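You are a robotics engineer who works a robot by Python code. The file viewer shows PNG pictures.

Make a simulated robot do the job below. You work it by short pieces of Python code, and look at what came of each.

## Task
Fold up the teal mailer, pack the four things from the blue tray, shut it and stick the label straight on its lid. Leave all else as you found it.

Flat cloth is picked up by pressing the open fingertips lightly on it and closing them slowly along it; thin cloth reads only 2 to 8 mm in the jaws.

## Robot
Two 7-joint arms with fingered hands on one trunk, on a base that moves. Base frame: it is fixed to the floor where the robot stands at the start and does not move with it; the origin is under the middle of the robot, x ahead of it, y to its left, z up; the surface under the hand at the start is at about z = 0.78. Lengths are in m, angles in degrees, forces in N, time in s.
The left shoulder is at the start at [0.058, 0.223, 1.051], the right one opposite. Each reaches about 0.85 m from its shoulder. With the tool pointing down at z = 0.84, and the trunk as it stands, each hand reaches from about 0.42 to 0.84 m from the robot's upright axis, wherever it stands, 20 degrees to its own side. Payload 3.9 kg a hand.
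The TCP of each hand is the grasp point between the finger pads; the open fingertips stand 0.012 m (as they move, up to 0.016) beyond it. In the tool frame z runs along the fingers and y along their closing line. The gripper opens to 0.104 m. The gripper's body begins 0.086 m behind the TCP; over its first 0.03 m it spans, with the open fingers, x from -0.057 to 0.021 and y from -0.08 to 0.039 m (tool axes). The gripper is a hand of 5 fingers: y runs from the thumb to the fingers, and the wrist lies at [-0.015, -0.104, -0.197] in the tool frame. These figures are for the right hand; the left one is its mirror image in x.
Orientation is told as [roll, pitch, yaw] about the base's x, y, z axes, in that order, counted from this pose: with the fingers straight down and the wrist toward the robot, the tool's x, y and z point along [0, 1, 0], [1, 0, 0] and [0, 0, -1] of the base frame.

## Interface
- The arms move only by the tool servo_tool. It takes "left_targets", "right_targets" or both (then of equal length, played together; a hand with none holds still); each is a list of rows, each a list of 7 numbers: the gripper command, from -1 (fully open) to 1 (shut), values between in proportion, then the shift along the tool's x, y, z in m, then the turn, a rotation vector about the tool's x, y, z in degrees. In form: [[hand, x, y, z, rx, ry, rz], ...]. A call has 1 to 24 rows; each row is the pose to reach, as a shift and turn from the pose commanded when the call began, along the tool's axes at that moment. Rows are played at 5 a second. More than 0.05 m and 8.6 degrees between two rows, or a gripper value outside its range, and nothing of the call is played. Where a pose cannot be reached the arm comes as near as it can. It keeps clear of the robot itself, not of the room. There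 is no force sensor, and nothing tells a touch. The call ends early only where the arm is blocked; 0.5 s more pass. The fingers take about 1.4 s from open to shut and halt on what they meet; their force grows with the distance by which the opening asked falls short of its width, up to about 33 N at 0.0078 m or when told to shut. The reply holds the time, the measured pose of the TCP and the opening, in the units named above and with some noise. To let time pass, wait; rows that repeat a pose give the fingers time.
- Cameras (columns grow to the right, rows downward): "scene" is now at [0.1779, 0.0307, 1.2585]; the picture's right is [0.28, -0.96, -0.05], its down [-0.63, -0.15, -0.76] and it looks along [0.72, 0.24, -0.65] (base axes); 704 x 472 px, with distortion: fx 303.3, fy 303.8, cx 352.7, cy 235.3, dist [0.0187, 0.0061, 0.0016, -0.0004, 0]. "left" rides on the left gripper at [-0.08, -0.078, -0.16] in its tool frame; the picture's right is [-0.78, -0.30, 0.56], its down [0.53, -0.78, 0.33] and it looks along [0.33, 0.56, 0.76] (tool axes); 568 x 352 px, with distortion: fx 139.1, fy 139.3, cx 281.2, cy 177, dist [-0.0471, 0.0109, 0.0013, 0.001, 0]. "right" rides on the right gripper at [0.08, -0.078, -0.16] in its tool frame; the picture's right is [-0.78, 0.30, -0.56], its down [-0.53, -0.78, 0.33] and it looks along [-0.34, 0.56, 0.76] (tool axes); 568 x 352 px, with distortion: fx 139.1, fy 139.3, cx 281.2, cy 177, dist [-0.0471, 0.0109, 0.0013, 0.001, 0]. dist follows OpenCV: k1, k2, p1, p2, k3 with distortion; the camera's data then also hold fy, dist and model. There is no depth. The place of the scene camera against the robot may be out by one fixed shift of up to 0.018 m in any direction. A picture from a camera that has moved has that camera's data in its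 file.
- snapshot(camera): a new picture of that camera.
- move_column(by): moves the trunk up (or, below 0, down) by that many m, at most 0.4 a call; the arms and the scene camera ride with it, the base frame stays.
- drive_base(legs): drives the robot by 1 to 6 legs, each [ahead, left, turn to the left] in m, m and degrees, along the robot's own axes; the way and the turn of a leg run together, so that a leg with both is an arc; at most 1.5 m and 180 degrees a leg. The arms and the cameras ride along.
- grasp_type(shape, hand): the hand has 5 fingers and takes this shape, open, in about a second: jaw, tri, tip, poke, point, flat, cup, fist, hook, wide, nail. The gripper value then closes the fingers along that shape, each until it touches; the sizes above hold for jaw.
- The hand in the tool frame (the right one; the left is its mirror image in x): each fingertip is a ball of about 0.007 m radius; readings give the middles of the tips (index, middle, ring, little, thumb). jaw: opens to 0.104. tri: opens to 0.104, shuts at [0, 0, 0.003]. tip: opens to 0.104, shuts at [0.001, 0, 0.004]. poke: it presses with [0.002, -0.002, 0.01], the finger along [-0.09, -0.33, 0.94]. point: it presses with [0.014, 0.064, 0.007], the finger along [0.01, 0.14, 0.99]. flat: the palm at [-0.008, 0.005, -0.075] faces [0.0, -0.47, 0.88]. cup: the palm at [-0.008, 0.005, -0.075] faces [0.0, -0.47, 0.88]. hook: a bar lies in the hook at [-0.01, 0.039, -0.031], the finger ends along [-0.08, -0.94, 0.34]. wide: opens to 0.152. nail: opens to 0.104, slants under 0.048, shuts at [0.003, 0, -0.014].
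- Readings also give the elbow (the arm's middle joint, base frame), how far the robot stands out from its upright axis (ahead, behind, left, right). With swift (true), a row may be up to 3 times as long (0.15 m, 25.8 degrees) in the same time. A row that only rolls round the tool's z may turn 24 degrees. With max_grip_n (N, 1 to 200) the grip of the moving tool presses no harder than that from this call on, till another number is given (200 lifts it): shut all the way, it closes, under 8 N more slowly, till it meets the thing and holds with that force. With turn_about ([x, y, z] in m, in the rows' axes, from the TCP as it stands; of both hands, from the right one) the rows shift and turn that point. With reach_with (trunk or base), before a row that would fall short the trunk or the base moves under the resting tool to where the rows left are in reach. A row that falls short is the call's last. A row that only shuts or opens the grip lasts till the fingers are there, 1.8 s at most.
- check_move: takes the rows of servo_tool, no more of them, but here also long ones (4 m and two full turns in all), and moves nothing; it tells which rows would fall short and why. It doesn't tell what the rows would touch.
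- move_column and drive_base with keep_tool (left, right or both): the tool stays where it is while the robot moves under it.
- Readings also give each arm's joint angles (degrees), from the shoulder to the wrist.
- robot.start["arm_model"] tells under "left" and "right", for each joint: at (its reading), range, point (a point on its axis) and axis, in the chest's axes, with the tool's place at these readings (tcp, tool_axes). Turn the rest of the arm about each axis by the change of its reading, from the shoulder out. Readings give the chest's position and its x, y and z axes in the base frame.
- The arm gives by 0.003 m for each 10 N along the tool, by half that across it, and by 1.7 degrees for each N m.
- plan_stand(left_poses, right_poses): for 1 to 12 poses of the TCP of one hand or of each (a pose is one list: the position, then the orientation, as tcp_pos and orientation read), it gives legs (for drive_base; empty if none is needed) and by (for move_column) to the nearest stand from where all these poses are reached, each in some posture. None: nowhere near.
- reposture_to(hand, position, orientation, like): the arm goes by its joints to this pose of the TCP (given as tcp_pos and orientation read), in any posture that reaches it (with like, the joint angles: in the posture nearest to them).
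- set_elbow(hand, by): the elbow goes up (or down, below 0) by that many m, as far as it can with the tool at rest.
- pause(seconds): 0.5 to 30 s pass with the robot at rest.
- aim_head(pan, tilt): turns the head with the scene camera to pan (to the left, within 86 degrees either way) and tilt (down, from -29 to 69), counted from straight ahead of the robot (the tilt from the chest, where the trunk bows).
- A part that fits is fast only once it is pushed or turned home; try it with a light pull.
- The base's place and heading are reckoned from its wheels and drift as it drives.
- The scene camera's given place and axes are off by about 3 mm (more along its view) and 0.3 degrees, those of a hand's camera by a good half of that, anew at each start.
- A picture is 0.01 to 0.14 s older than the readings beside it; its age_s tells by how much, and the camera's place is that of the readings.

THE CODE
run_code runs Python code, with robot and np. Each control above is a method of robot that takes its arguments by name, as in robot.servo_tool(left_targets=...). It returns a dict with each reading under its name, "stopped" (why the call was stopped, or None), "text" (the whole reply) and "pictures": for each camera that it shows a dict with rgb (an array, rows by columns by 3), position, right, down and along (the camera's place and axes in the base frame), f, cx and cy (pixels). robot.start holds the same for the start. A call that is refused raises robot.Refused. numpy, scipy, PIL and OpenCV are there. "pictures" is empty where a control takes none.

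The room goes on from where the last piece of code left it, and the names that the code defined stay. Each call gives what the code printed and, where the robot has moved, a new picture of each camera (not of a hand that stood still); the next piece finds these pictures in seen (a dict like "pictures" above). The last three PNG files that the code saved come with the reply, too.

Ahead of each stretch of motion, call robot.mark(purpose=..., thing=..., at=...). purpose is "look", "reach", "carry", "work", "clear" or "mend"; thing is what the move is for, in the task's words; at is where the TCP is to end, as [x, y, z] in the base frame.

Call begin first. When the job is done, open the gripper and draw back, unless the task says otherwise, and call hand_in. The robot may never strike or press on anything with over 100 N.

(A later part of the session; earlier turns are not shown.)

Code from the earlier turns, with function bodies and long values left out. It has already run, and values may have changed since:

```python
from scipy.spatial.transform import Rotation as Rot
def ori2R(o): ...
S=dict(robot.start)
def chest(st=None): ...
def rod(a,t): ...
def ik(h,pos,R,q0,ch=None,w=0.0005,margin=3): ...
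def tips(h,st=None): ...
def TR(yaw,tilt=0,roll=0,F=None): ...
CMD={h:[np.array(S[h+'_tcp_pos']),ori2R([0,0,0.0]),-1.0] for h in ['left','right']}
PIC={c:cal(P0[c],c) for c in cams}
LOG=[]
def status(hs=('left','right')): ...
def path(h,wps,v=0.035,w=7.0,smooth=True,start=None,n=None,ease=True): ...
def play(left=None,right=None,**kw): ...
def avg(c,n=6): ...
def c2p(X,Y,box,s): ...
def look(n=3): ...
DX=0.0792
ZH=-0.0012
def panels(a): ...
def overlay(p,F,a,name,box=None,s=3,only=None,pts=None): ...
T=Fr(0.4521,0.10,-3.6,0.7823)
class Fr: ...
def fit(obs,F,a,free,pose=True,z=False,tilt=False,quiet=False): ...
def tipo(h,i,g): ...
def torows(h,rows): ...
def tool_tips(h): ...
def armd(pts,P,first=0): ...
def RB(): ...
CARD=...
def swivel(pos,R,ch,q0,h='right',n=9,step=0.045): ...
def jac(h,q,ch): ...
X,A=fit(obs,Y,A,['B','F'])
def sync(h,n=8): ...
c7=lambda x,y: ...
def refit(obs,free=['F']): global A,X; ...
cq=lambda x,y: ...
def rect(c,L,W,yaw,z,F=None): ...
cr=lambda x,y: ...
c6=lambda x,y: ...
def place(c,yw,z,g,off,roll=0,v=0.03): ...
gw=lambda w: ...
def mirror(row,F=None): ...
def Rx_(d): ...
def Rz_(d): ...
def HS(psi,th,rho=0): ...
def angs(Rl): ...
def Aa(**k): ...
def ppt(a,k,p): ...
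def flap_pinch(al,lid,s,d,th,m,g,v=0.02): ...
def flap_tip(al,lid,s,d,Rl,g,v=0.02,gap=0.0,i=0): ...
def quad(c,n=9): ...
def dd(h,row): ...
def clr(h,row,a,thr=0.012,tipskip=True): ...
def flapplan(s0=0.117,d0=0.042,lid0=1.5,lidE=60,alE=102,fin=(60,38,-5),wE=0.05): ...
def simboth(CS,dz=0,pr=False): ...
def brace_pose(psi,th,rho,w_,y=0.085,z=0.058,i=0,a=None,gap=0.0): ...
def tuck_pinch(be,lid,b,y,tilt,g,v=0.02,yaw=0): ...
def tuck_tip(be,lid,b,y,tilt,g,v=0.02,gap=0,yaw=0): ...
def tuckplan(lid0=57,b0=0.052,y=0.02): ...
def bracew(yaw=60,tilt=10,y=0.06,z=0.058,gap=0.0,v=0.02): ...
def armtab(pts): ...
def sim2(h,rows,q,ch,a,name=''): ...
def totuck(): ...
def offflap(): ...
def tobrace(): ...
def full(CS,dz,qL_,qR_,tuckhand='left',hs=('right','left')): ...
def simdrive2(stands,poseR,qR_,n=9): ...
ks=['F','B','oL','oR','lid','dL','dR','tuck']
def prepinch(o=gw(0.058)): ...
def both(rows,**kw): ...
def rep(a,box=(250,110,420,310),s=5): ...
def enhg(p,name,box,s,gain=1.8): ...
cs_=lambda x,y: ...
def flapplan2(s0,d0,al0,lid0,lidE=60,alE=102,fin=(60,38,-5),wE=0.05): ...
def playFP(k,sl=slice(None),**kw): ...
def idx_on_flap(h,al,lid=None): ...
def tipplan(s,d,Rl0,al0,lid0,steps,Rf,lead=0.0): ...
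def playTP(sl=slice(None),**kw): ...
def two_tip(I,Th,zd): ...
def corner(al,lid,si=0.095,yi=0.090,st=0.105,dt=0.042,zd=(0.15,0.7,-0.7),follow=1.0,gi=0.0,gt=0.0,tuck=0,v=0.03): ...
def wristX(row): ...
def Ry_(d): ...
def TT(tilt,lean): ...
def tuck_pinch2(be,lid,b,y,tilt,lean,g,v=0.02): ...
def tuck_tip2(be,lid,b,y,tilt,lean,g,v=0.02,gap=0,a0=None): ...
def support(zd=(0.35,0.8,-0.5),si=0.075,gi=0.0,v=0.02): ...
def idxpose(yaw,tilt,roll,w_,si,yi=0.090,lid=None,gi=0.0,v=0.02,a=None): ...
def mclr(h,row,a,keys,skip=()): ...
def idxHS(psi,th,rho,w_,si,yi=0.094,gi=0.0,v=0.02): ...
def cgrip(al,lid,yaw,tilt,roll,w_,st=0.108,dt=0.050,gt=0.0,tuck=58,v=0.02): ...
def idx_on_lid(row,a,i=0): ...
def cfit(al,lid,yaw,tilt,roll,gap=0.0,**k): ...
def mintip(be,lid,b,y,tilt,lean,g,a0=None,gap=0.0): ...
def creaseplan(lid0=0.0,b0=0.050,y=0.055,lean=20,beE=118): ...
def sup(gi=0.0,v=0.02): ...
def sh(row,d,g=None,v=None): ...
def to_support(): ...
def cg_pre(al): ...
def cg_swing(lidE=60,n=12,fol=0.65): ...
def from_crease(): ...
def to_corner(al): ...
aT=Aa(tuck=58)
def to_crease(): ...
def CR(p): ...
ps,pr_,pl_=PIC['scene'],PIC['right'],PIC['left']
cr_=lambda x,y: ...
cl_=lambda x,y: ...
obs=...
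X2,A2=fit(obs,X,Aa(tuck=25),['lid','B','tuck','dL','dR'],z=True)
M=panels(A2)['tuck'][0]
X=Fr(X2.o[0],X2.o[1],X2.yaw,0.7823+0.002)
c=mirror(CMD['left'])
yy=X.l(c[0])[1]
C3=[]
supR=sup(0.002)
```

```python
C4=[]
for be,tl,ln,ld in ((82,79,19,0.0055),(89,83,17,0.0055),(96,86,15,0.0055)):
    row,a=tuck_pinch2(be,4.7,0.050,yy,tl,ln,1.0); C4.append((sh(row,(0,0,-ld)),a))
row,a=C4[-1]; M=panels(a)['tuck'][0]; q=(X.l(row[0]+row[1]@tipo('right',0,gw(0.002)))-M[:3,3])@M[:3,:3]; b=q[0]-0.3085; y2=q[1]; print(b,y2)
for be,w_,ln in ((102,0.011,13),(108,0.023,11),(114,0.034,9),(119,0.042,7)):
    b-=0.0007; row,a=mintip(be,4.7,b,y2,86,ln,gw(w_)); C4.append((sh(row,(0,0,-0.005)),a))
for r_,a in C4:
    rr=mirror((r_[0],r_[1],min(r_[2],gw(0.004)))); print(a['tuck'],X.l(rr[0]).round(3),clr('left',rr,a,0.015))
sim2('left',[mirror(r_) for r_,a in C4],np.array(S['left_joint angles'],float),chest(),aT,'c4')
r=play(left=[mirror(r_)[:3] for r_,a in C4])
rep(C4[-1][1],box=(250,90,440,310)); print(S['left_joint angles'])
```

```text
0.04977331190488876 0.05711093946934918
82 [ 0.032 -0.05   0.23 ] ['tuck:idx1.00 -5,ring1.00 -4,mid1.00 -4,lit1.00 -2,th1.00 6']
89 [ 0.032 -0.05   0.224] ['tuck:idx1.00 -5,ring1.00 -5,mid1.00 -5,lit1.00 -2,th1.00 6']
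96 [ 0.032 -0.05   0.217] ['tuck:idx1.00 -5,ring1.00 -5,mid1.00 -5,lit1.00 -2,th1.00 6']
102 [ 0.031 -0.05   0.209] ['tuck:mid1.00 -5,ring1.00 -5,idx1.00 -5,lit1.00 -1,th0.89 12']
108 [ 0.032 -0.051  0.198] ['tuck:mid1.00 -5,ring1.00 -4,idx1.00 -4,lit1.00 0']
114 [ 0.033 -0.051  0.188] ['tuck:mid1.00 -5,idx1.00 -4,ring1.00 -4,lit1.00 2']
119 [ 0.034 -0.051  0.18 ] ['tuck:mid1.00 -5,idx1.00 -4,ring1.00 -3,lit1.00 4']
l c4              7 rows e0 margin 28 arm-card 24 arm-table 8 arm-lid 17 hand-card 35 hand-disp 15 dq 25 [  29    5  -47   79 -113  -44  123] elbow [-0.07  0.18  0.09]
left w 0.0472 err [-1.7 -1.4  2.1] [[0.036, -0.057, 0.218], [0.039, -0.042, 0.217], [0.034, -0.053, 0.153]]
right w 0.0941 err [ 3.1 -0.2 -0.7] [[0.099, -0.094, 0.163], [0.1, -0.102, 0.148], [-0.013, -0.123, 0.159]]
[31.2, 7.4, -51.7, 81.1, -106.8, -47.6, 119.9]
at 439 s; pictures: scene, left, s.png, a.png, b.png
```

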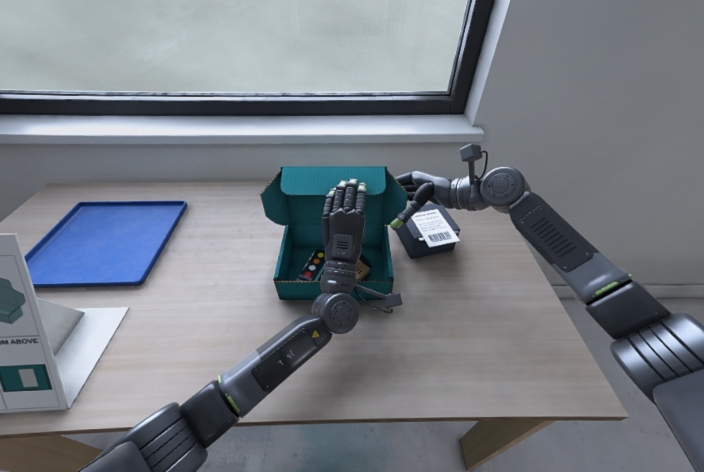

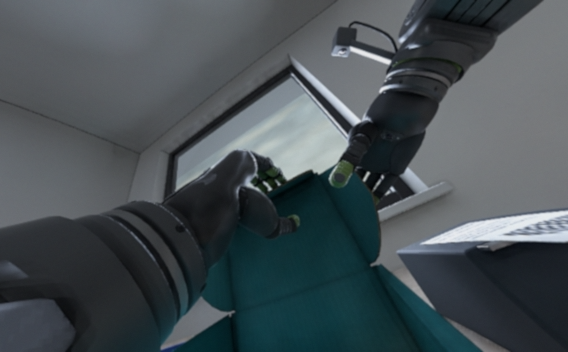

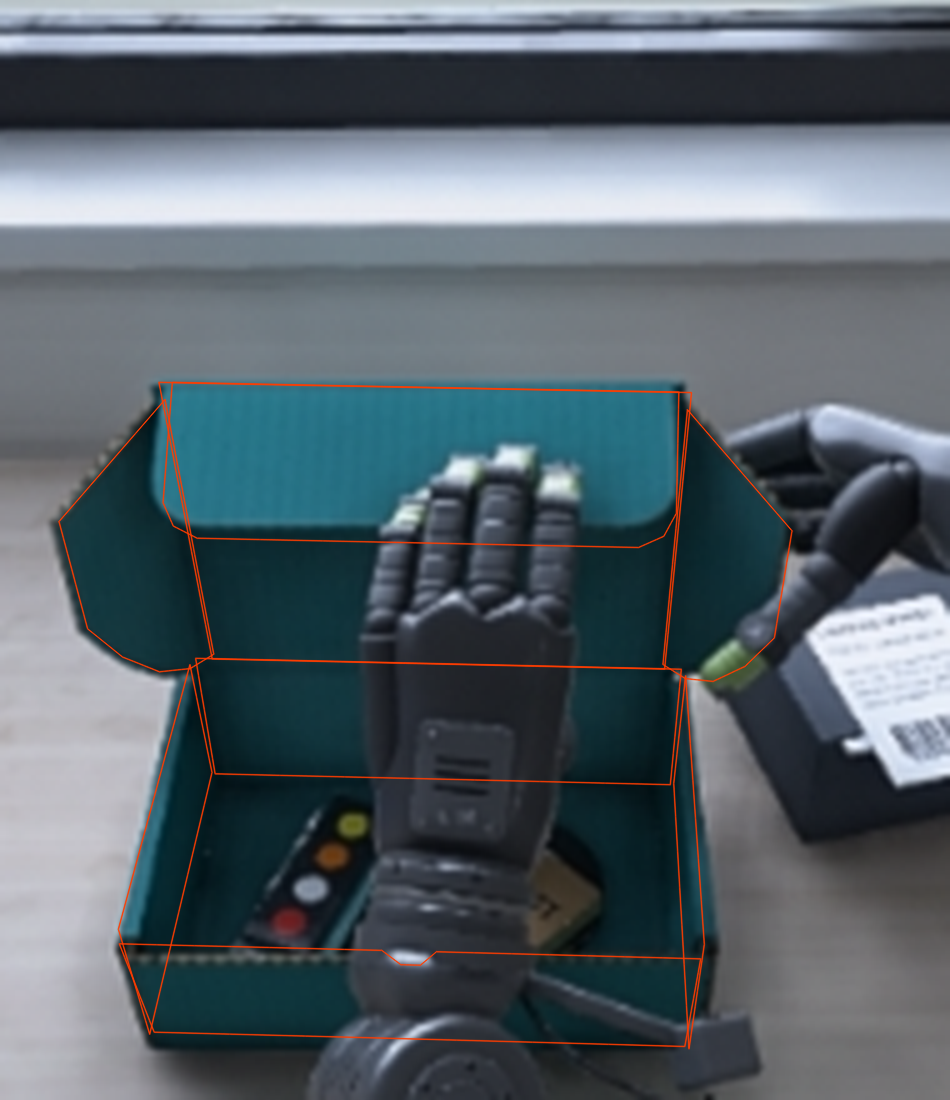

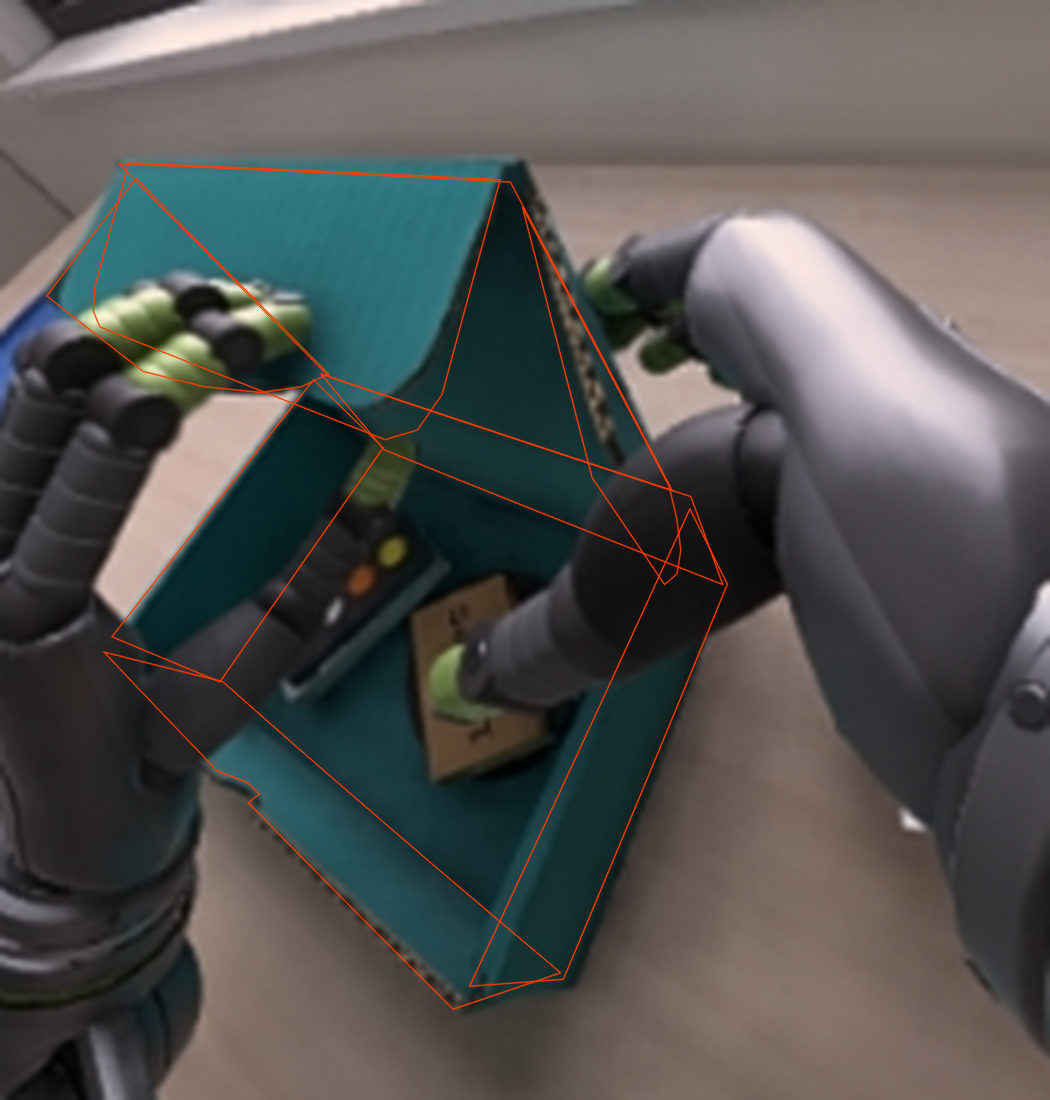

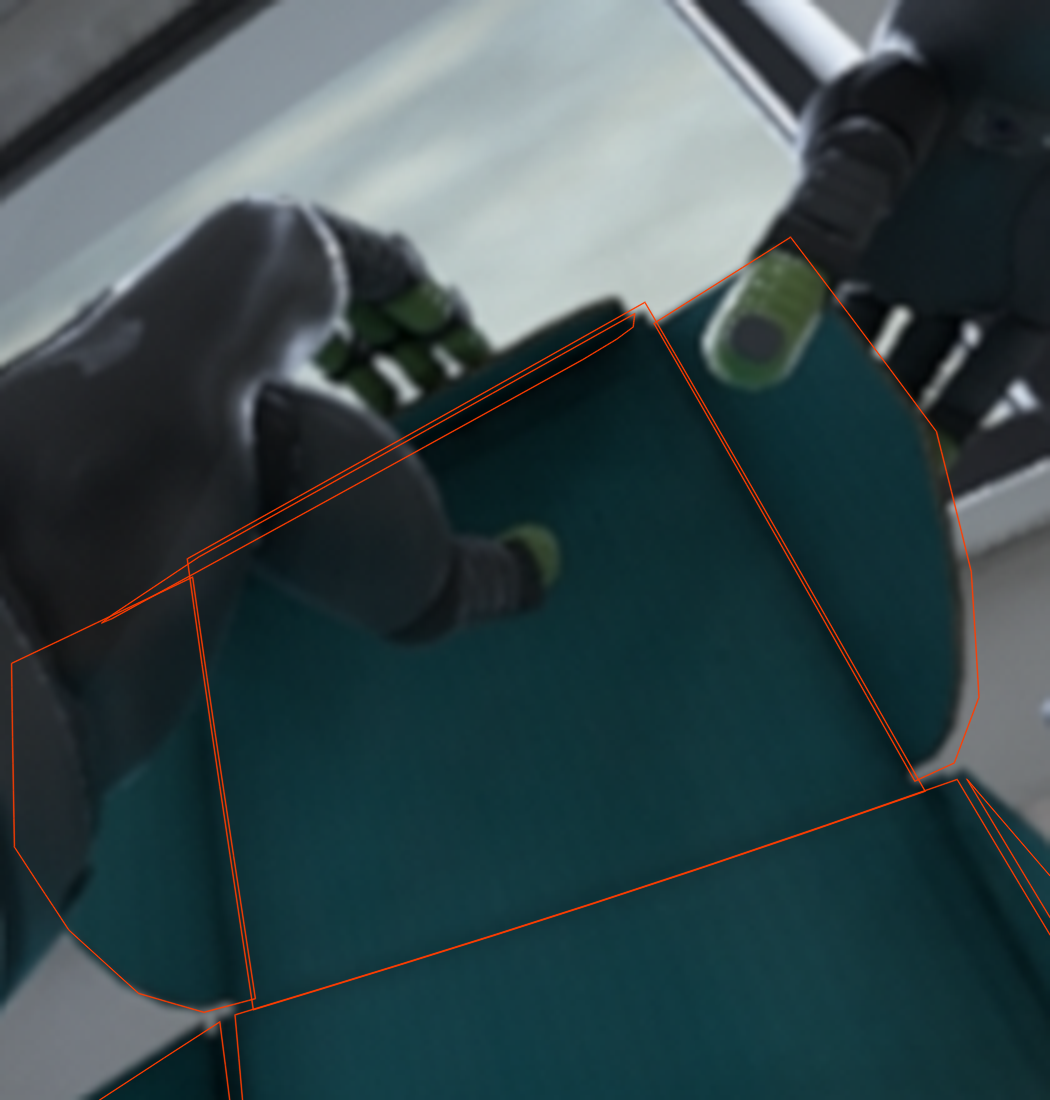

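```python
A['lid']=2.0
cL=mirror(CMD['left']); cL=(cL[0],cL[1],cL[2],0.02)
def from_crease(): return [sh(cL,(-0.003,0,0.028),None,0.02),sh(cL,(-0.03,0,0.06),None,0.03),sh(cL,(-0.065,-0.04,0.07),None,0.04)]
def cg_pre(al,ori=(15,8,48),ori0=None):
    l0=A['lid']; wE=(1-cfit(99,l0,*ori,st=0.11,dt=0.044)[0][2])*0.052
    return [cgrip(al,l0,*(ori0 or ori),wE,st=0.11,dt=0.047,gt=0.012)]+[cgrip(a_,l0,*ori,wE,st=0.11,dt=d_) for a_,d_ in zip(np.linspace(al,99,6),np.linspace(0.047,0.044,6))]
aT=Aa(tuck=58)
for ori in ((15,8,48),(14,10,40)):
    p=cg_pre(58,ori)[0][0]
    mid=(X.w((-0.025,-0.135,0.245)),X.R@TR(5,28,32),gw(0.045),0.04)
    rr=path('left',[mirror(w) for w in from_crease()+[mid]],w=7.5); q=sim2('left',rr,np.array(S['left_joint angles'],float),chest(),aT,'out')
    print([round(mclr('left',r_,aT,('lid','dL','tuck','sL'))*1000) for r_ in rr])
    r2=path('left',[mirror(w) for w in [sh(p,(-0.012,-0.028,0.022),None,0.04),p]],start=mirror(mid))
    print([round(mclr('left',r_,aT,('lid','dL','tuck','sL'))*1000) for r_ in r2])
    z0=jac('left',q,chest())[2][3][2]
    for q_,e,pts in swivel(rr[-1][0],rr[-1][1],chest(),q,h='left',n=3):
        if pts[3][2]<=z0+1e-3:
            print(' dz %.3f'%(pts[3][2]-z0),q_.round()); sim2('left',r2+[mirror(r_) for r_,a in cg_pre(58,ori)[1:]+cg_swing()],q_,chest(),aT,'in+swing')
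```

```text
l out            14 rows e0 margin 20 arm-card 15 arm-table 9 arm-lid 20 hand-card 14 hand-disp 15 dq 21 [ 57  62 -52 113  55 -32  52] elbow [-0.07  0.45  0.29]
[28, 14, 11, 35, 51, 47, 42, 36, 32, 30, 30, 34, 38, 41]
[35, 27, 24, 21, 26, 23, 15, 12]
 dz -0.128 [ 34.  37. -12. 113.  55. -57.  27.]
l in+swing       26 rows e0 margin 36 arm-card 9 arm-table 11 arm-lid 13 hand-card 10 hand-disp 27 dq 16 [ 22  22  -6  89  97 -48 -43] elbow [-0.1   0.29  0.09]
 dz -0.084 [ 38.  48. -24. 113.  57. -47.  36.]
l in+swing       26 rows e0 margin 36 arm-card 7 arm-table 12 arm-lid 13 hand-card 10 hand-disp 27 dq 16 [ 23  30 -15  89 106 -40 -45] elbow [-0.1   0.33  0.11]
 dz -0.039 [ 46.  56. -37. 113.  57. -38.  44.]
l in+swing       26 rows e0 margin 36 arm-card 7 arm-table 13 arm-lid 13 hand-card 10 hand-disp 27 dq 16 [ 25  36 -23  89 115 -34 -49] elbow [-0.1   0.35  0.13]
 dz 0.000 [ 57.  62. -52. 113.  55. -32.  52.]
l in+swing       26 rows e0 margin 36 arm-card 7 arm-table 15 arm-lid 13 hand-card 10 hand-disp 27 dq 21 [ 28  40 -30  89 125 -29 -55] elbow [-0.09  0.37  0.15]
l out            14 rows e0 margin 20 arm-card 15 arm-table 9 arm-lid 20 hand-card 14 hand-disp 15 dq 21 [ 57  62 -52 113  55 -32  52] elbow [-0.07  0.45  0.29]
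[28, 14, 11, 35, 51, 47, 42, 36, 32, 30, 30, 34, 38, 41]
[34, 26, 23, 26, 23, 15, 12]
 dz -0.128 [ 34.  37. -12. 113.  55. -57.  27.]
l in+swing       25 rows e0 margin 36 arm-card 9 arm-table 11 arm-lid 13 hand-card 10 hand-disp 27 dq 16 [ 22  22  -6  89  96 -48 -43] elbow [-0.1   0.29  0.09]
 dz -0.084 [ 38.  48. -24. 113.  57. -47.  36.]
l in+swing       25 rows e0 margin 36 arm-card 8 arm-table 12 arm-lid 13 hand-card 10 hand-disp 27 dq 16 [ 23  30 -14  89 105 -40 -45] elbow [-0.1   0.33  0.11]
 dz -0.039 [ 46.  56. -37. 113.  57. -38.  44.]
l in+swing       25 rows e0 margin 36 arm-card 8 arm-table 13 arm-lid 13 hand-card 10 hand-disp 27 dq 16 [ 25  35 -22  89 115 -34 -49] elbow [-0.1   0.35  0.13]
 dz 0.000 [ 57.  62. -52. 113.  55. -32.  52.]
l in+swing       25 rows e0 margin 36 arm-card 8 arm-table 15 arm-lid 13 hand-card 10 hand-disp 27 dq 20 [ 28  40 -30  89 125 -29 -54] elbow [-0.09  0.37  0.15]
at 439 s; pictures: none, as the robot has not moved
```

```python
ORI=(14,10,44)
pR=cg_pre(52,ORI)[0][0]; cR=tuple(CMD['right'])+(0.03,)
wR=[sh(cR,(0.008,-0.03,0.003),None,0.025),sh(cR,(0.012,-0.062,0.012),gw(0.085),0.03),sh(pR,(0.002,-0.022,0.0),gw(0.05),0.03)]
mid=(X.w((-0.025,-0.135,0.245)),X.R@TR(5,28,32),gw(0.045),0.04)
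rl=path('left',[mirror(w) for w in from_crease()+[mid]],w=7.5,n=14)
rr=[tuple(CMD['right'])]*4+path('right',wR,n=10)
print([round(mclr('right',r_,aT,('lid','dR','tuck','sR'))*1000) for r_ in rr]); sim2('right',rr,np.array(S['right_joint angles'],float),chest(),aT,'out')
t=robot.check_move(left_targets=torows('left',rl),right_targets=torows('right',rr))['text']; print(t[:100])
```

```text
[-2, -2, -2, -2, 0, 4, 14, 26, 36, 29, 22, 21, 26, 29]
r out            14 rows e0 margin 55 arm-card 71 arm-table 21 arm-lid 12 hand-card 57 hand-disp 6 dq 2 [ 64  32 -44  65  92 -52   8] elbow [ 0.02 -0.44  0.25]
every row is in reach
left fingertips at the last pose, as now bent (base frame): [[0.78, 0.18, 1.04
at 441 s; pictures: scene, left
```

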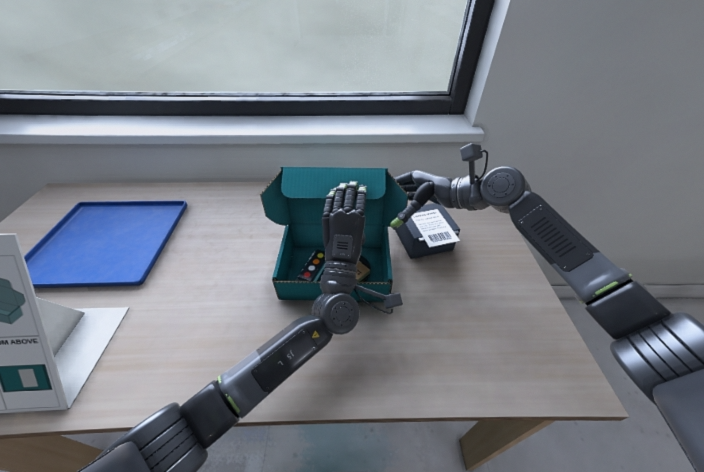

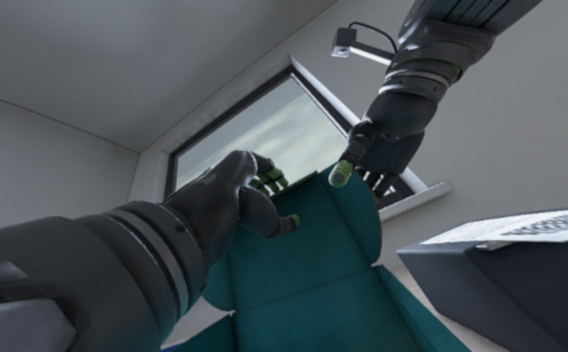

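```python
robot.mark(purpose='reach',thing='side corners of the mailer lid, to hold the dust flaps in',at=[float(v) for v in mirror(cg_pre(58,ORI)[0][0])[0]])
r=play(left=rl,right=rr); look(6); status()
for h in ('left','right'):
    pts=jac(h,np.array(S[h+'_joint angles'],float),chest())[2]; print(h,'elbow',T.l(pts[3]).round(3),'arm-card %.3f'%armd(pts,CARD))
overlay(PIC['scene'],X,aT,'s.png',(250,120,420,305),6,only=ks)
overlay(PIC['right'],X,aT,'a.png',(130,90,350,330),5,only=ks); overlay(PIC['left'],X,aT,'b.png',(230,90,470,330),5,only=ks)
```

```text
left B [0.1783 0.0621 0.2491] ori [-32.0, -27.7, -11.1] err [ 0.7 -0.  -0.2] 0.3 deg w 0.0449 jaw q [59.4, 62.2, -55.0, 113.6, 54.5, -31.2, 54.0]
right B [ 0.1784 -0.2655  0.1975] ori [44.1, -9.7, 8.1] err [2.2 2.2 1.4] 0.4 deg w 0.0494 jaw q [63.6, 31.7, -42.8, 64.2, 92.0, -52.8, 7.7]
t 445.0 stopped None chest [0.1866, 0.0652, 1.1588]
left elbow [-0.071  0.45   0.292] arm-card 0.150
right elbow [ 0.025 -0.44   0.248] arm-card 0.742
at 445 s; pictures: scene, right, left, s.png, a.png, b.png
```

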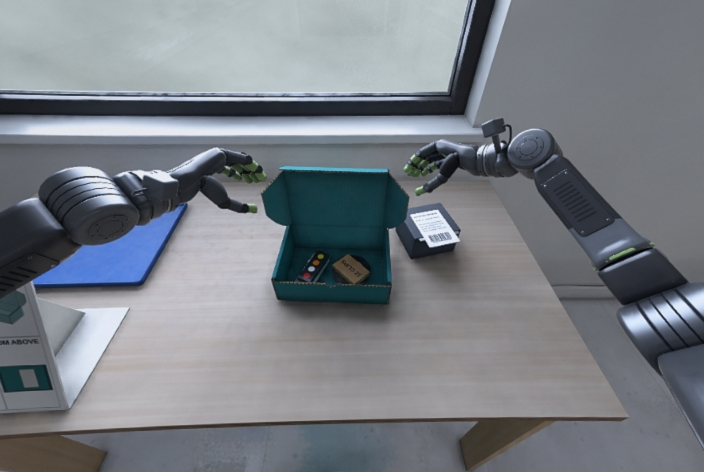

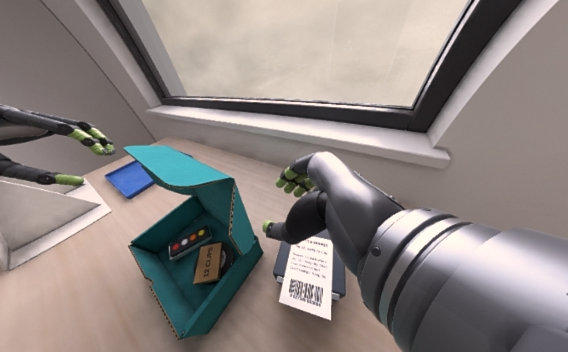

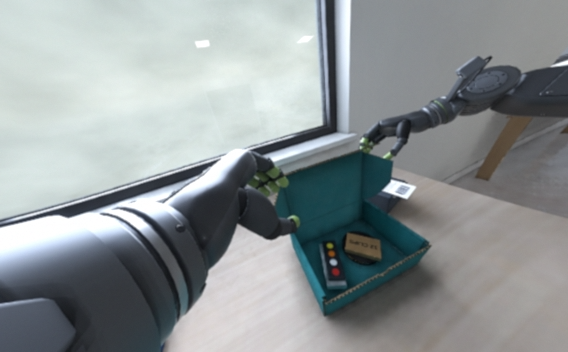

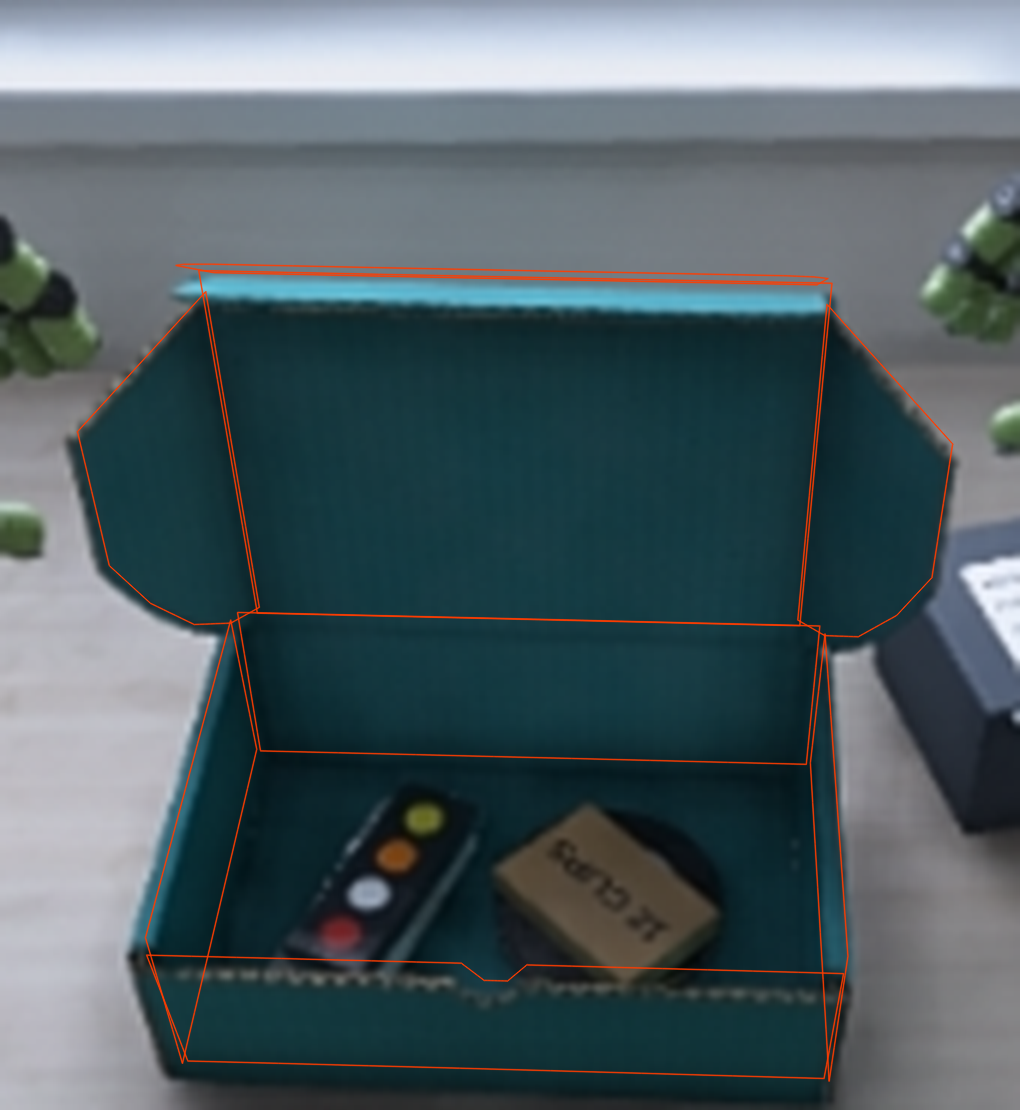

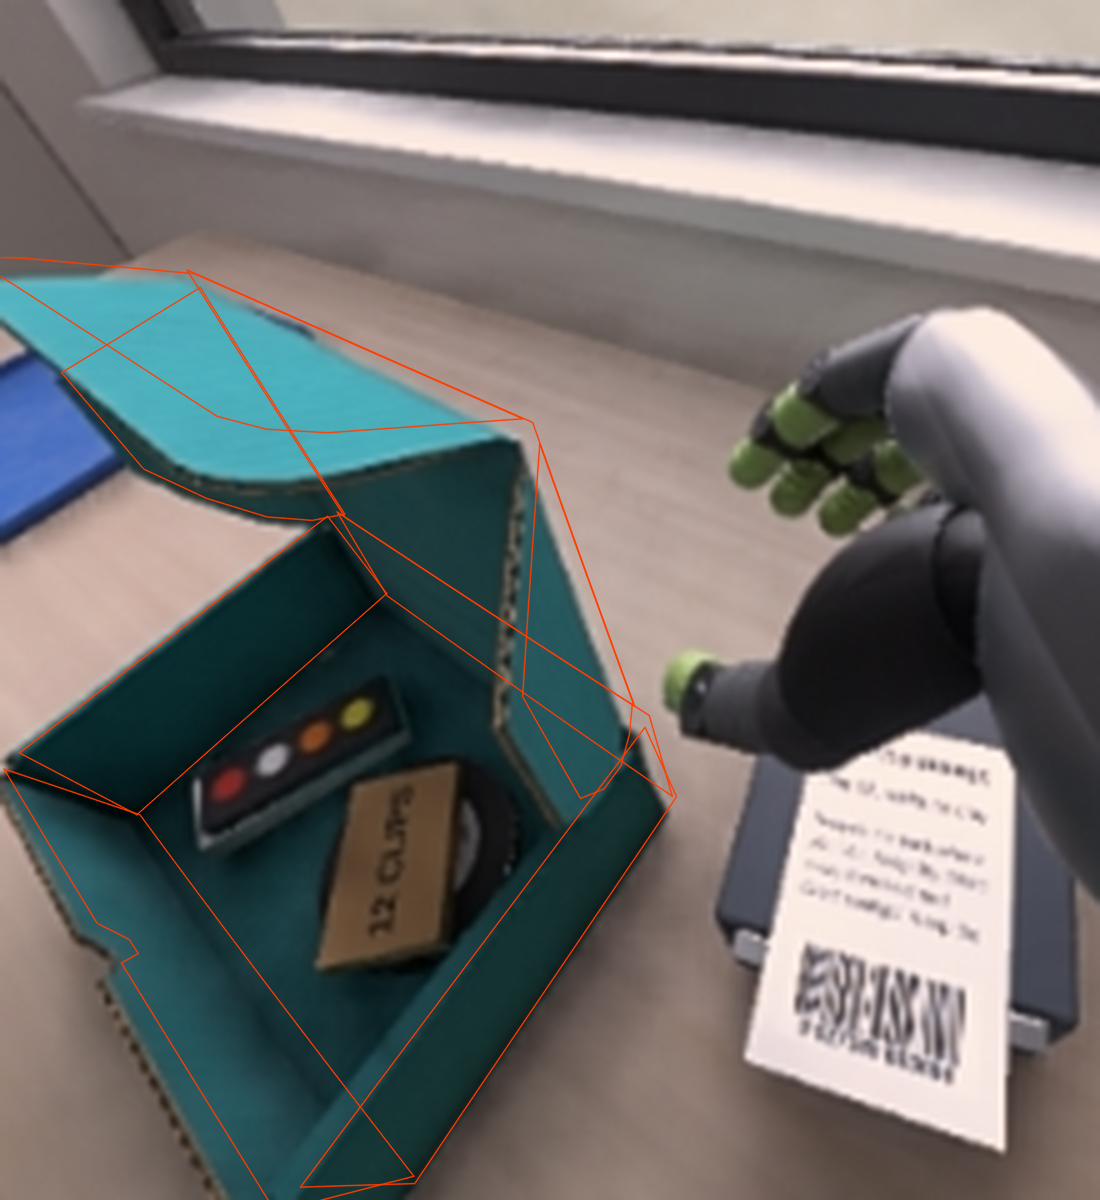

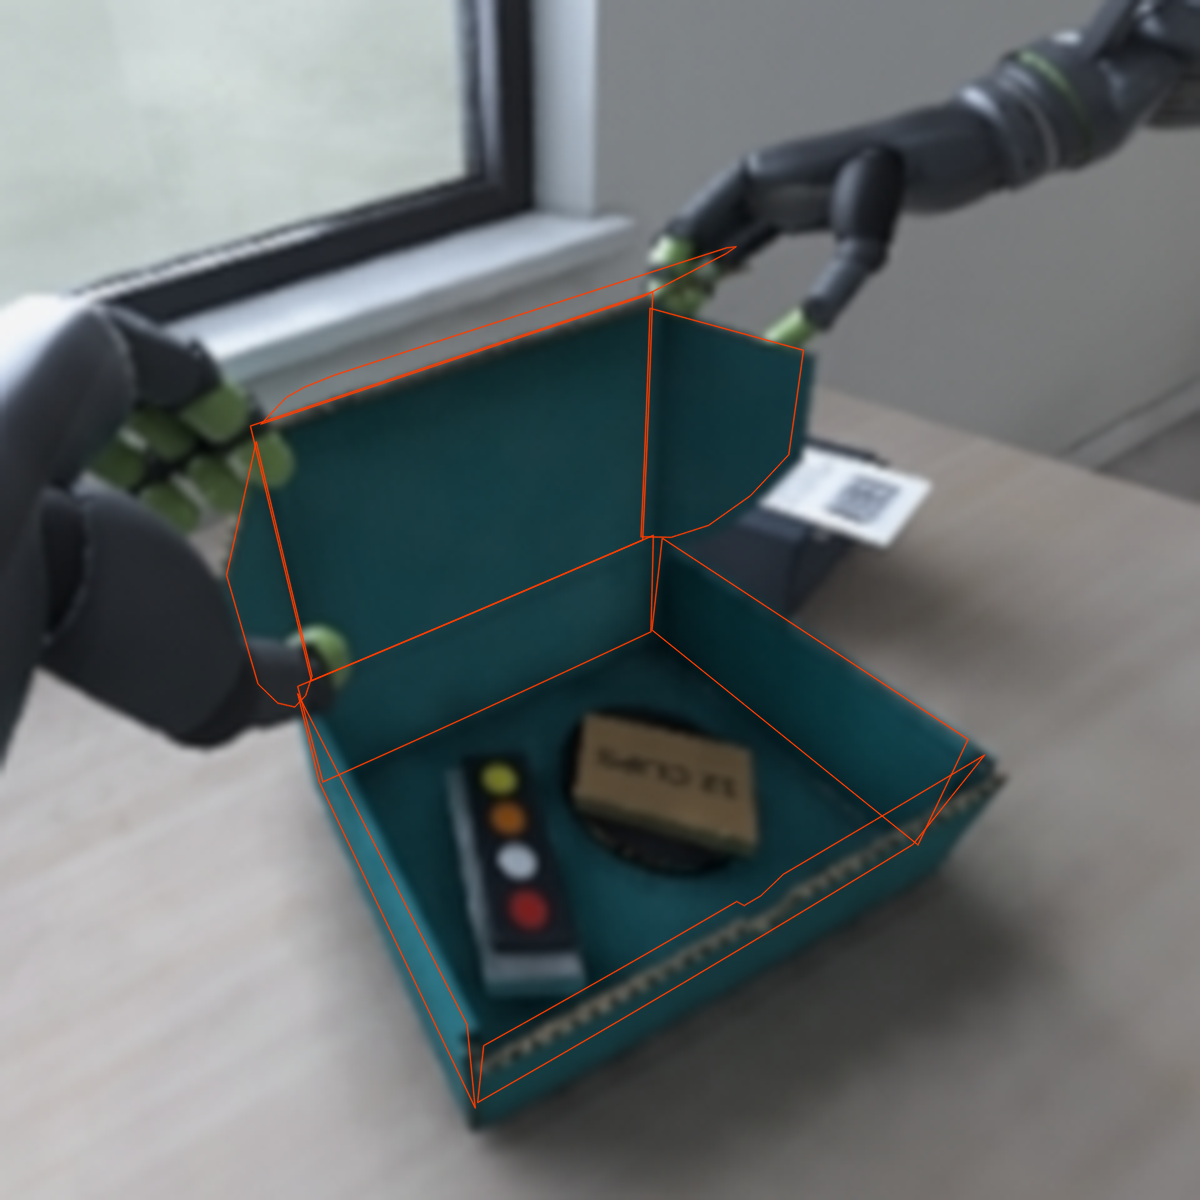

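```python
print(sync('left'),sync('right')); avg('scene',8)
LS1,LR1,LL1=PIC['scene'],PIC['right'],PIC['left']
enhg(PIC['scene'],'s.png',(250,150,420,315),6)
enhg(PIC['right'],'a.png',(115,135,345,345),5); enhg(PIC['left'],'b.png',(260,135,450,325),6)
```

```text
[ 0.9  0.5 -0.2] [2.4 1.9 1. ]
at 445 s; pictures: s.png, a.png, b.png
```

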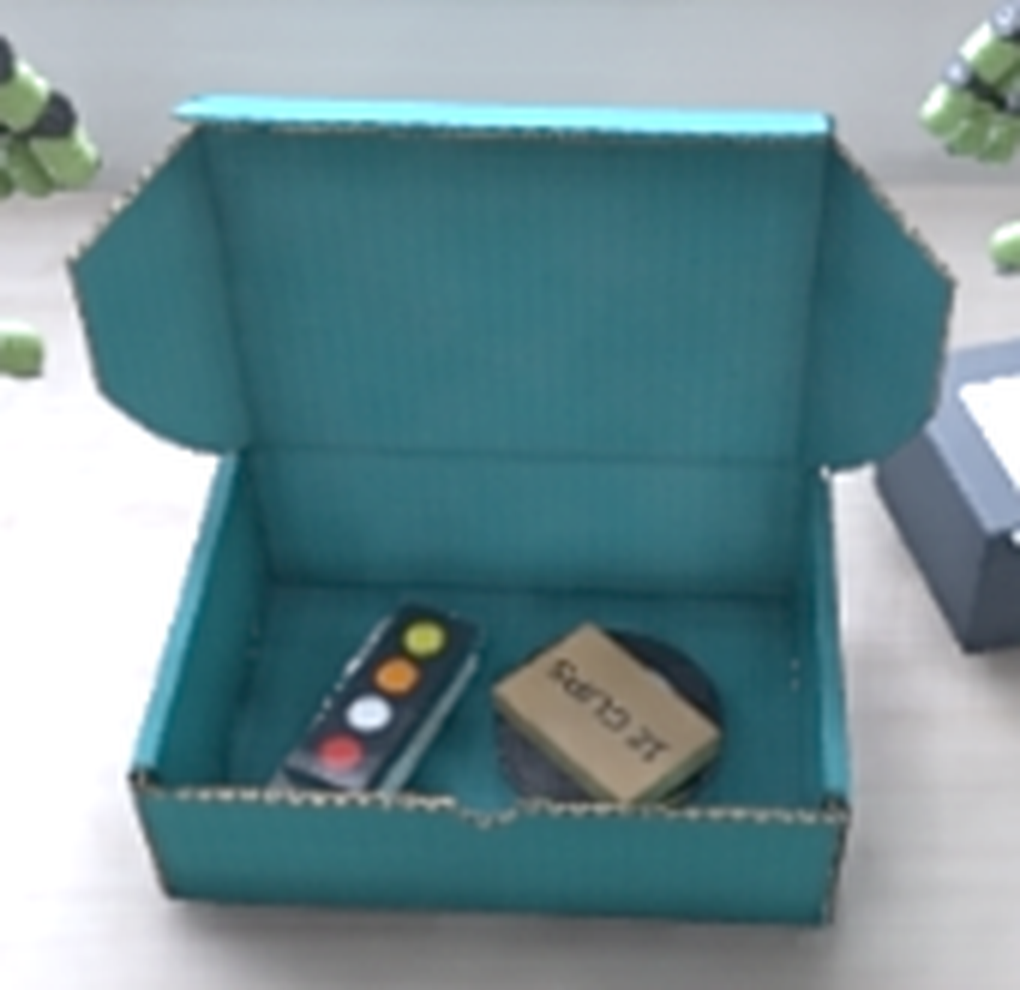

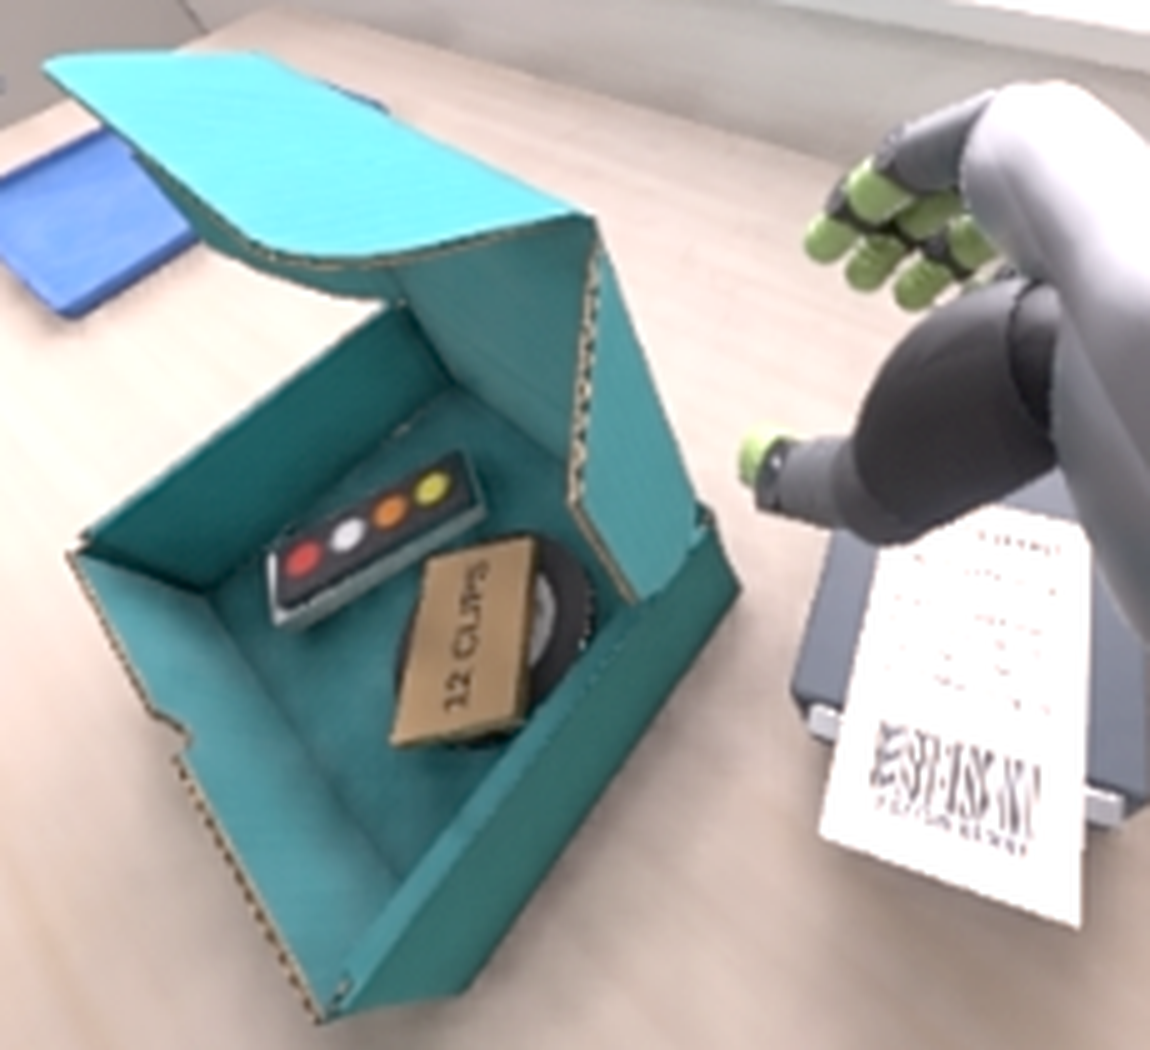

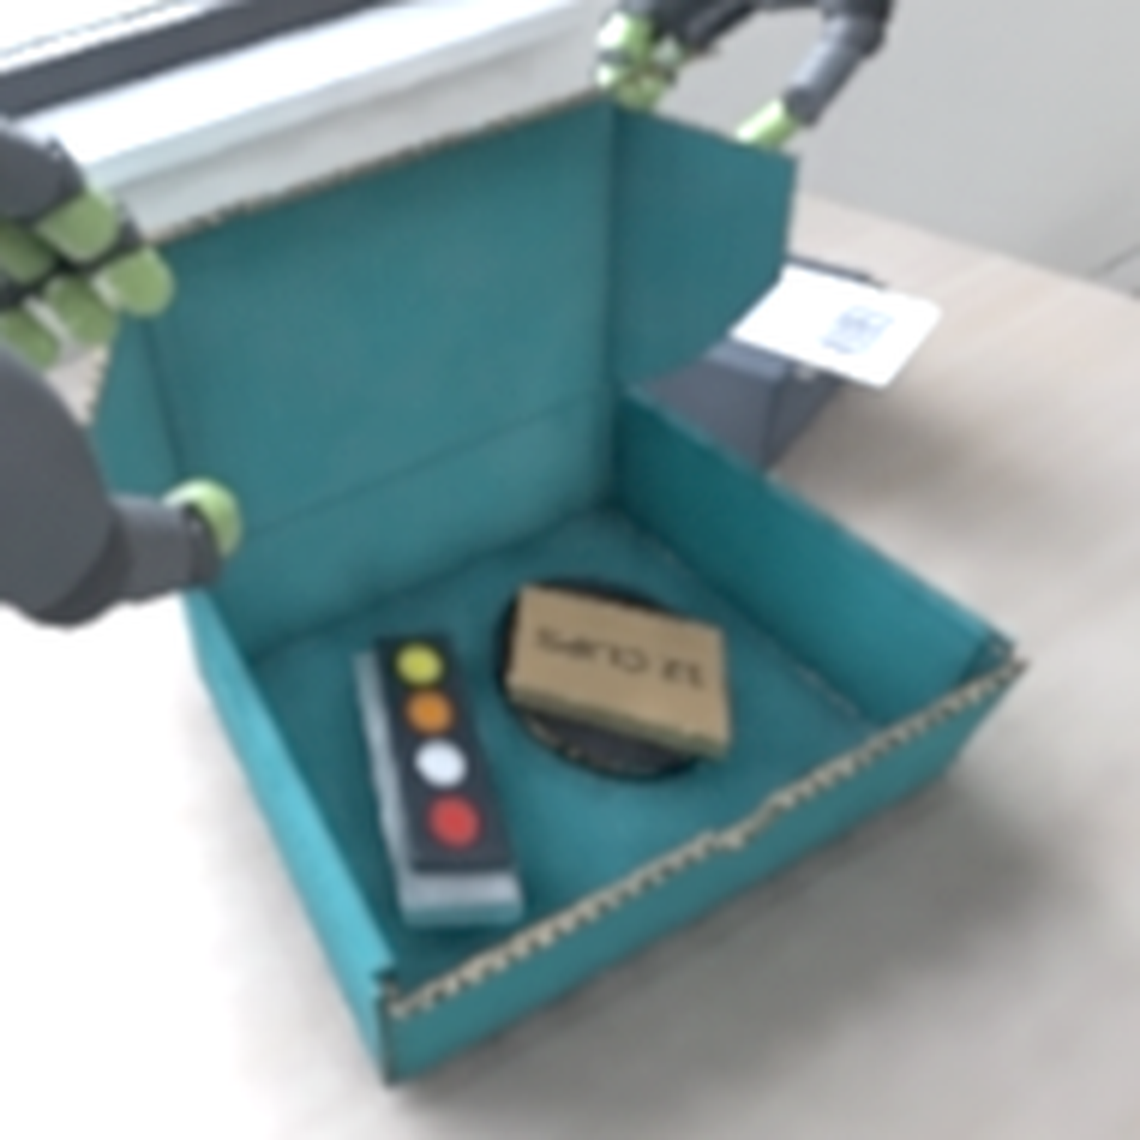

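```python
ps,pr_,pl_=PIC['scene'],PIC['right'],PIC['left']
cs_=lambda x,y:c2p(x,y,(250,150),6); cr_=lambda x,y:c2p(x,y,(115,135),5); cl_=lambda x,y:c2p(x,y,(260,135),6)
obs=[(ps,cs_(833,118),'lid',(0.3085,-0.109,-0.002)),(pr_,cr_(594,217),'lid',(0.3085,-0.109,-0.002)),(pr_,cr_(258,52),'lid',(0.3085,0.109,-0.002)),
(ps,cs_(252,446),'lid',(0.1545,0.109)),(ps,cs_(800,463),'lid',(0.1545,-0.109)),(pl_,cl_(610,392),'lid',(0.1545,-0.109)),
(ps,cs_(484,822),'F',(-0.1435,0,-0.0015)),(pl_,cl_(735,838),'F',(-0.1435,0,-0.0015)),(ps,cs_(166,898),'base',(-DX-0.002,0.1215,-0.002)),(ps,cs_(830,924),'base',(-DX-0.002,-0.1215,-0.002)),
(pr_,cr_(466,992),'base',(-DX-0.002,-0.1215,-0.002)),(pr_,cr_(742,592),'base',(DX+0.002,-0.1215,-0.002)),(pl_,cl_(388,1084),'base',(-DX-0.002,0.1215,-0.002)),
(pr_,cr_(455,383),'base',(DX-0.001,0.1115)),(pl_,cl_(612,500),'base',(DX-0.001,-0.1115)),(pr_,cr_(205,594),'base',(-DX+0.001,0.1115)),
(pr_,cr_(69,552),'F',(-0.1545,0.117,-0.0015)),(pr_,cr_(320,1020),'F',(-0.1545,-0.117,-0.0015)),(pl_,cl_(1022,664),'F',(-0.1545,-0.117,-0.0015)),(pl_,cl_(392,1012),'F',(-0.1545,0.117,-0.0015)),
(ps,cs_(174,110),'tuck',(0.368,0.101,-0.002)),(pr_,cr_(43,66),'tuck',(0.374,0.095,-0.002)),(pr_,cr_(290,262),'tuck',(0.372,-0.098,-0.002)),
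(ps,cs_(71,265),'dL',(0.279,0.175,-0.0015)),(ps,cs_(953,290),'dR',(0.279,-0.175,-0.0015)),(pr_,cr_(573,502),'dR',(0.279,-0.175,-0.0015)),(pr_,cr_(634,602),'dR',(0.222,-0.175,-0.0015)),(pl_,cl_(796,157),'dR',(0.279,-0.175))]
X2,A2=fit(obs,X,Aa(tuck=66),['lid','B','tuck','dL','dR','F'],z=True); print(X.l(X2.o),X2.yaw-X.yaw)
```

```text
pose [0.7612 0.0572 0.7834] T [ 0.3112 -0.0233  0.0011] yaw -7.27 pitch 0.0 roll 0.0 {'lid': 0.9, 'B': 86.6, 'tuck': 65.6, 'dL': 59.8, 'dR': 51.6, 'F': 84.8} res [-0.1, -0.1, -1.1, -0.2, -0.5, -0.3, 0.4, -0.4, -0.1, 0.1, -0.7, -0.4, -0.0, -0.6, -0.3, 0.1, -0.5, 0.3, -0.3, 0.8, 0.1, 0.2, 1.2, -1.0, -0.6, 1.5, 1.3, -0.9, -1.3, 0.3, 0.7, 1.1, -0.4, -0.6, -0.8, -0.7, 0.5, -0.0, 1.1, -0.3, -0.4, 0.9, -0.1, -0.9, 1.9, -0.1, 0.2, -0.4, 0.5, -1.2, -0.4, 0.9, 0.2, 0.4, 1.8, 0.6]
[-0.00609332  0.00193164 -0.00092838] -1.0908702995487403
at 445 s; pictures: none, as the robot has not moved
```

```python
X=Fr(X2.o[0],X2.o[1],X2.yaw,0.7823+0.001); A.update(lid=0.9,B=86.6,tuck=65.6,dL=60,dR=52,F=84.8)
def gripS(al,lid,zd,sf=0.108,df=0.034,bt=0.018,yt=0.082,gt=0.0,gf=0.0,tuck=66,follow=0.0,v=0.03):
    a=Aa(dR=al,dL=al,lid=lid,tuck=tuck); I=ppt(a,'dR',(0.1545+sf,-(0.109+df),-0.003-0.007-gf)); Th=ppt(a,'tuck',(0.3085+bt,-yt,-0.003-0.0072-gt))
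    p,Rl,g=two_tip(I,Th,rod(np.array([0,-1.,0]),np.radians(lid*follow))@np.array(zd)); return (X.w(p),X.R@Rl,g,v),a
def zdir(psi,th): return HS(psi,th)[:,2]
for psi in (45,60,75):
    print('psi',psi)
    for al,lid in ((98,0.9),(98,30),(98,58)):
        row,a=gripS(al,lid,zdir(psi,25)); q,e,ea,pts=ik('right',row[0],row[1],[30,25,-25,95,0,-45,110],chest())
        print('  ',al,lid,'w %.3f'%((1-row[2])*0.052),angs(X.R.T@row[1]).round(),'wrist',wristX(row).round(3),clr('right',row,a,0.012),q.round().astype(int),'e %.0f'%(e*1000))
```

```text
psi 45
   98 0.9 w 0.057 [44. 34. 91.] wrist [-0.023 -0.162  0.411] ['lid:th1.00 12', 'tuck:th1.00 -0', 'dR:mid0.94 -7,ring0.89 -5,idx1.00 -0,lit1.00 11'] [  58  -20    7   78   -8 -112  144] e 18
   98 30 w 0.057 [49. 16. 73.] wrist [-0.144 -0.191  0.334] ['lid:th1.00 12', 'tuck:th1.00 -0', 'dR:mid1.00 -7,ring0.94 -6,idx1.00 0,lit1.00 11'] [  35   -3  -12  111   15 -104  146] e 0
   98 58 w 0.057 [60. 10. 53.] wrist [-0.201 -0.22   0.24 ] ['F:lit0.89 7', 'lid:th1.00 12', 'tuck:th1.00 -0', 'oR:lit0.89 -0,ring0.83 5', 'sR:lit0.89 -2,ring0.83 3', 'dR:mid1.00 -3,ring1.00 -3,idx1.00 -0'] [ 19  14 -20 119  22 -75 133] e 0
psi 60
   98 0.9 w 0.057 [ 61.  34. 100.] wrist [ 0.013 -0.192  0.412] ['lid:th1.00 12', 'tuck:th1.00 -0', 'dR:mid1.00 -7,ring0.94 -6,idx1.00 -0,lit1.00 11'] [  67    6  -23   68   46 -112  161] e 0
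   98 30 w 0.057 [61. 21. 77.] wrist [-0.108 -0.212  0.349] ['lid:th1.00 12', 'tuck:th1.00 -0', 'dR:ring1.00 -6,mid1.00 -5,idx1.00 0'] [  42    3  -13  104   30 -108  142] e 0
   98 58 w 0.057 [68. 16. 55.] wrist [-0.176 -0.228  0.263] ['lid:th1.00 12', 'tuck:th1.00 -0', 'oR:lit1.00 5,ring0.89 8', 'sR:lit1.00 4,ring0.89 7', 'dR:mid1.00 -1,idx1.00 0,ring1.00 3'] [ 26  18 -22 116  32 -82 129] e 0
psi 75
   98 0.9 w 0.057 [ 77.  31. 108.] wrist [ 0.054 -0.214  0.407] ['lid:th1.00 12', 'tuck:th1.00 -0', 'dR:ring1.00 -5,mid1.00 -5,idx1.00 0'] [  73    6  -25   53   56 -112  148] e 0
   98 30 w 0.057 [75. 24. 82.] wrist [-0.066 -0.226  0.361] ['lid:th1.00 12', 'tuck:th1.00 -0', 'dR:mid1.00 -1,idx1.00 0,ring1.00 1'] [  48    6  -13   94   41 -112  135] e 0
   98 58 w 0.057 [77. 23. 58.] wrist [-0.147 -0.231  0.285] ['lid:th1.00 12', 'tuck:th1.00 -0', 'oR:ring1.00 11', 'sR:ring1.00 9,lit1.00 12', 'dR:idx1.00 -0,mid1.00 2,ring1.00 8'] [ 33  19 -23 111  40 -89 123] e 0
at 445 s; pictures: none, as the robot has not moved
```

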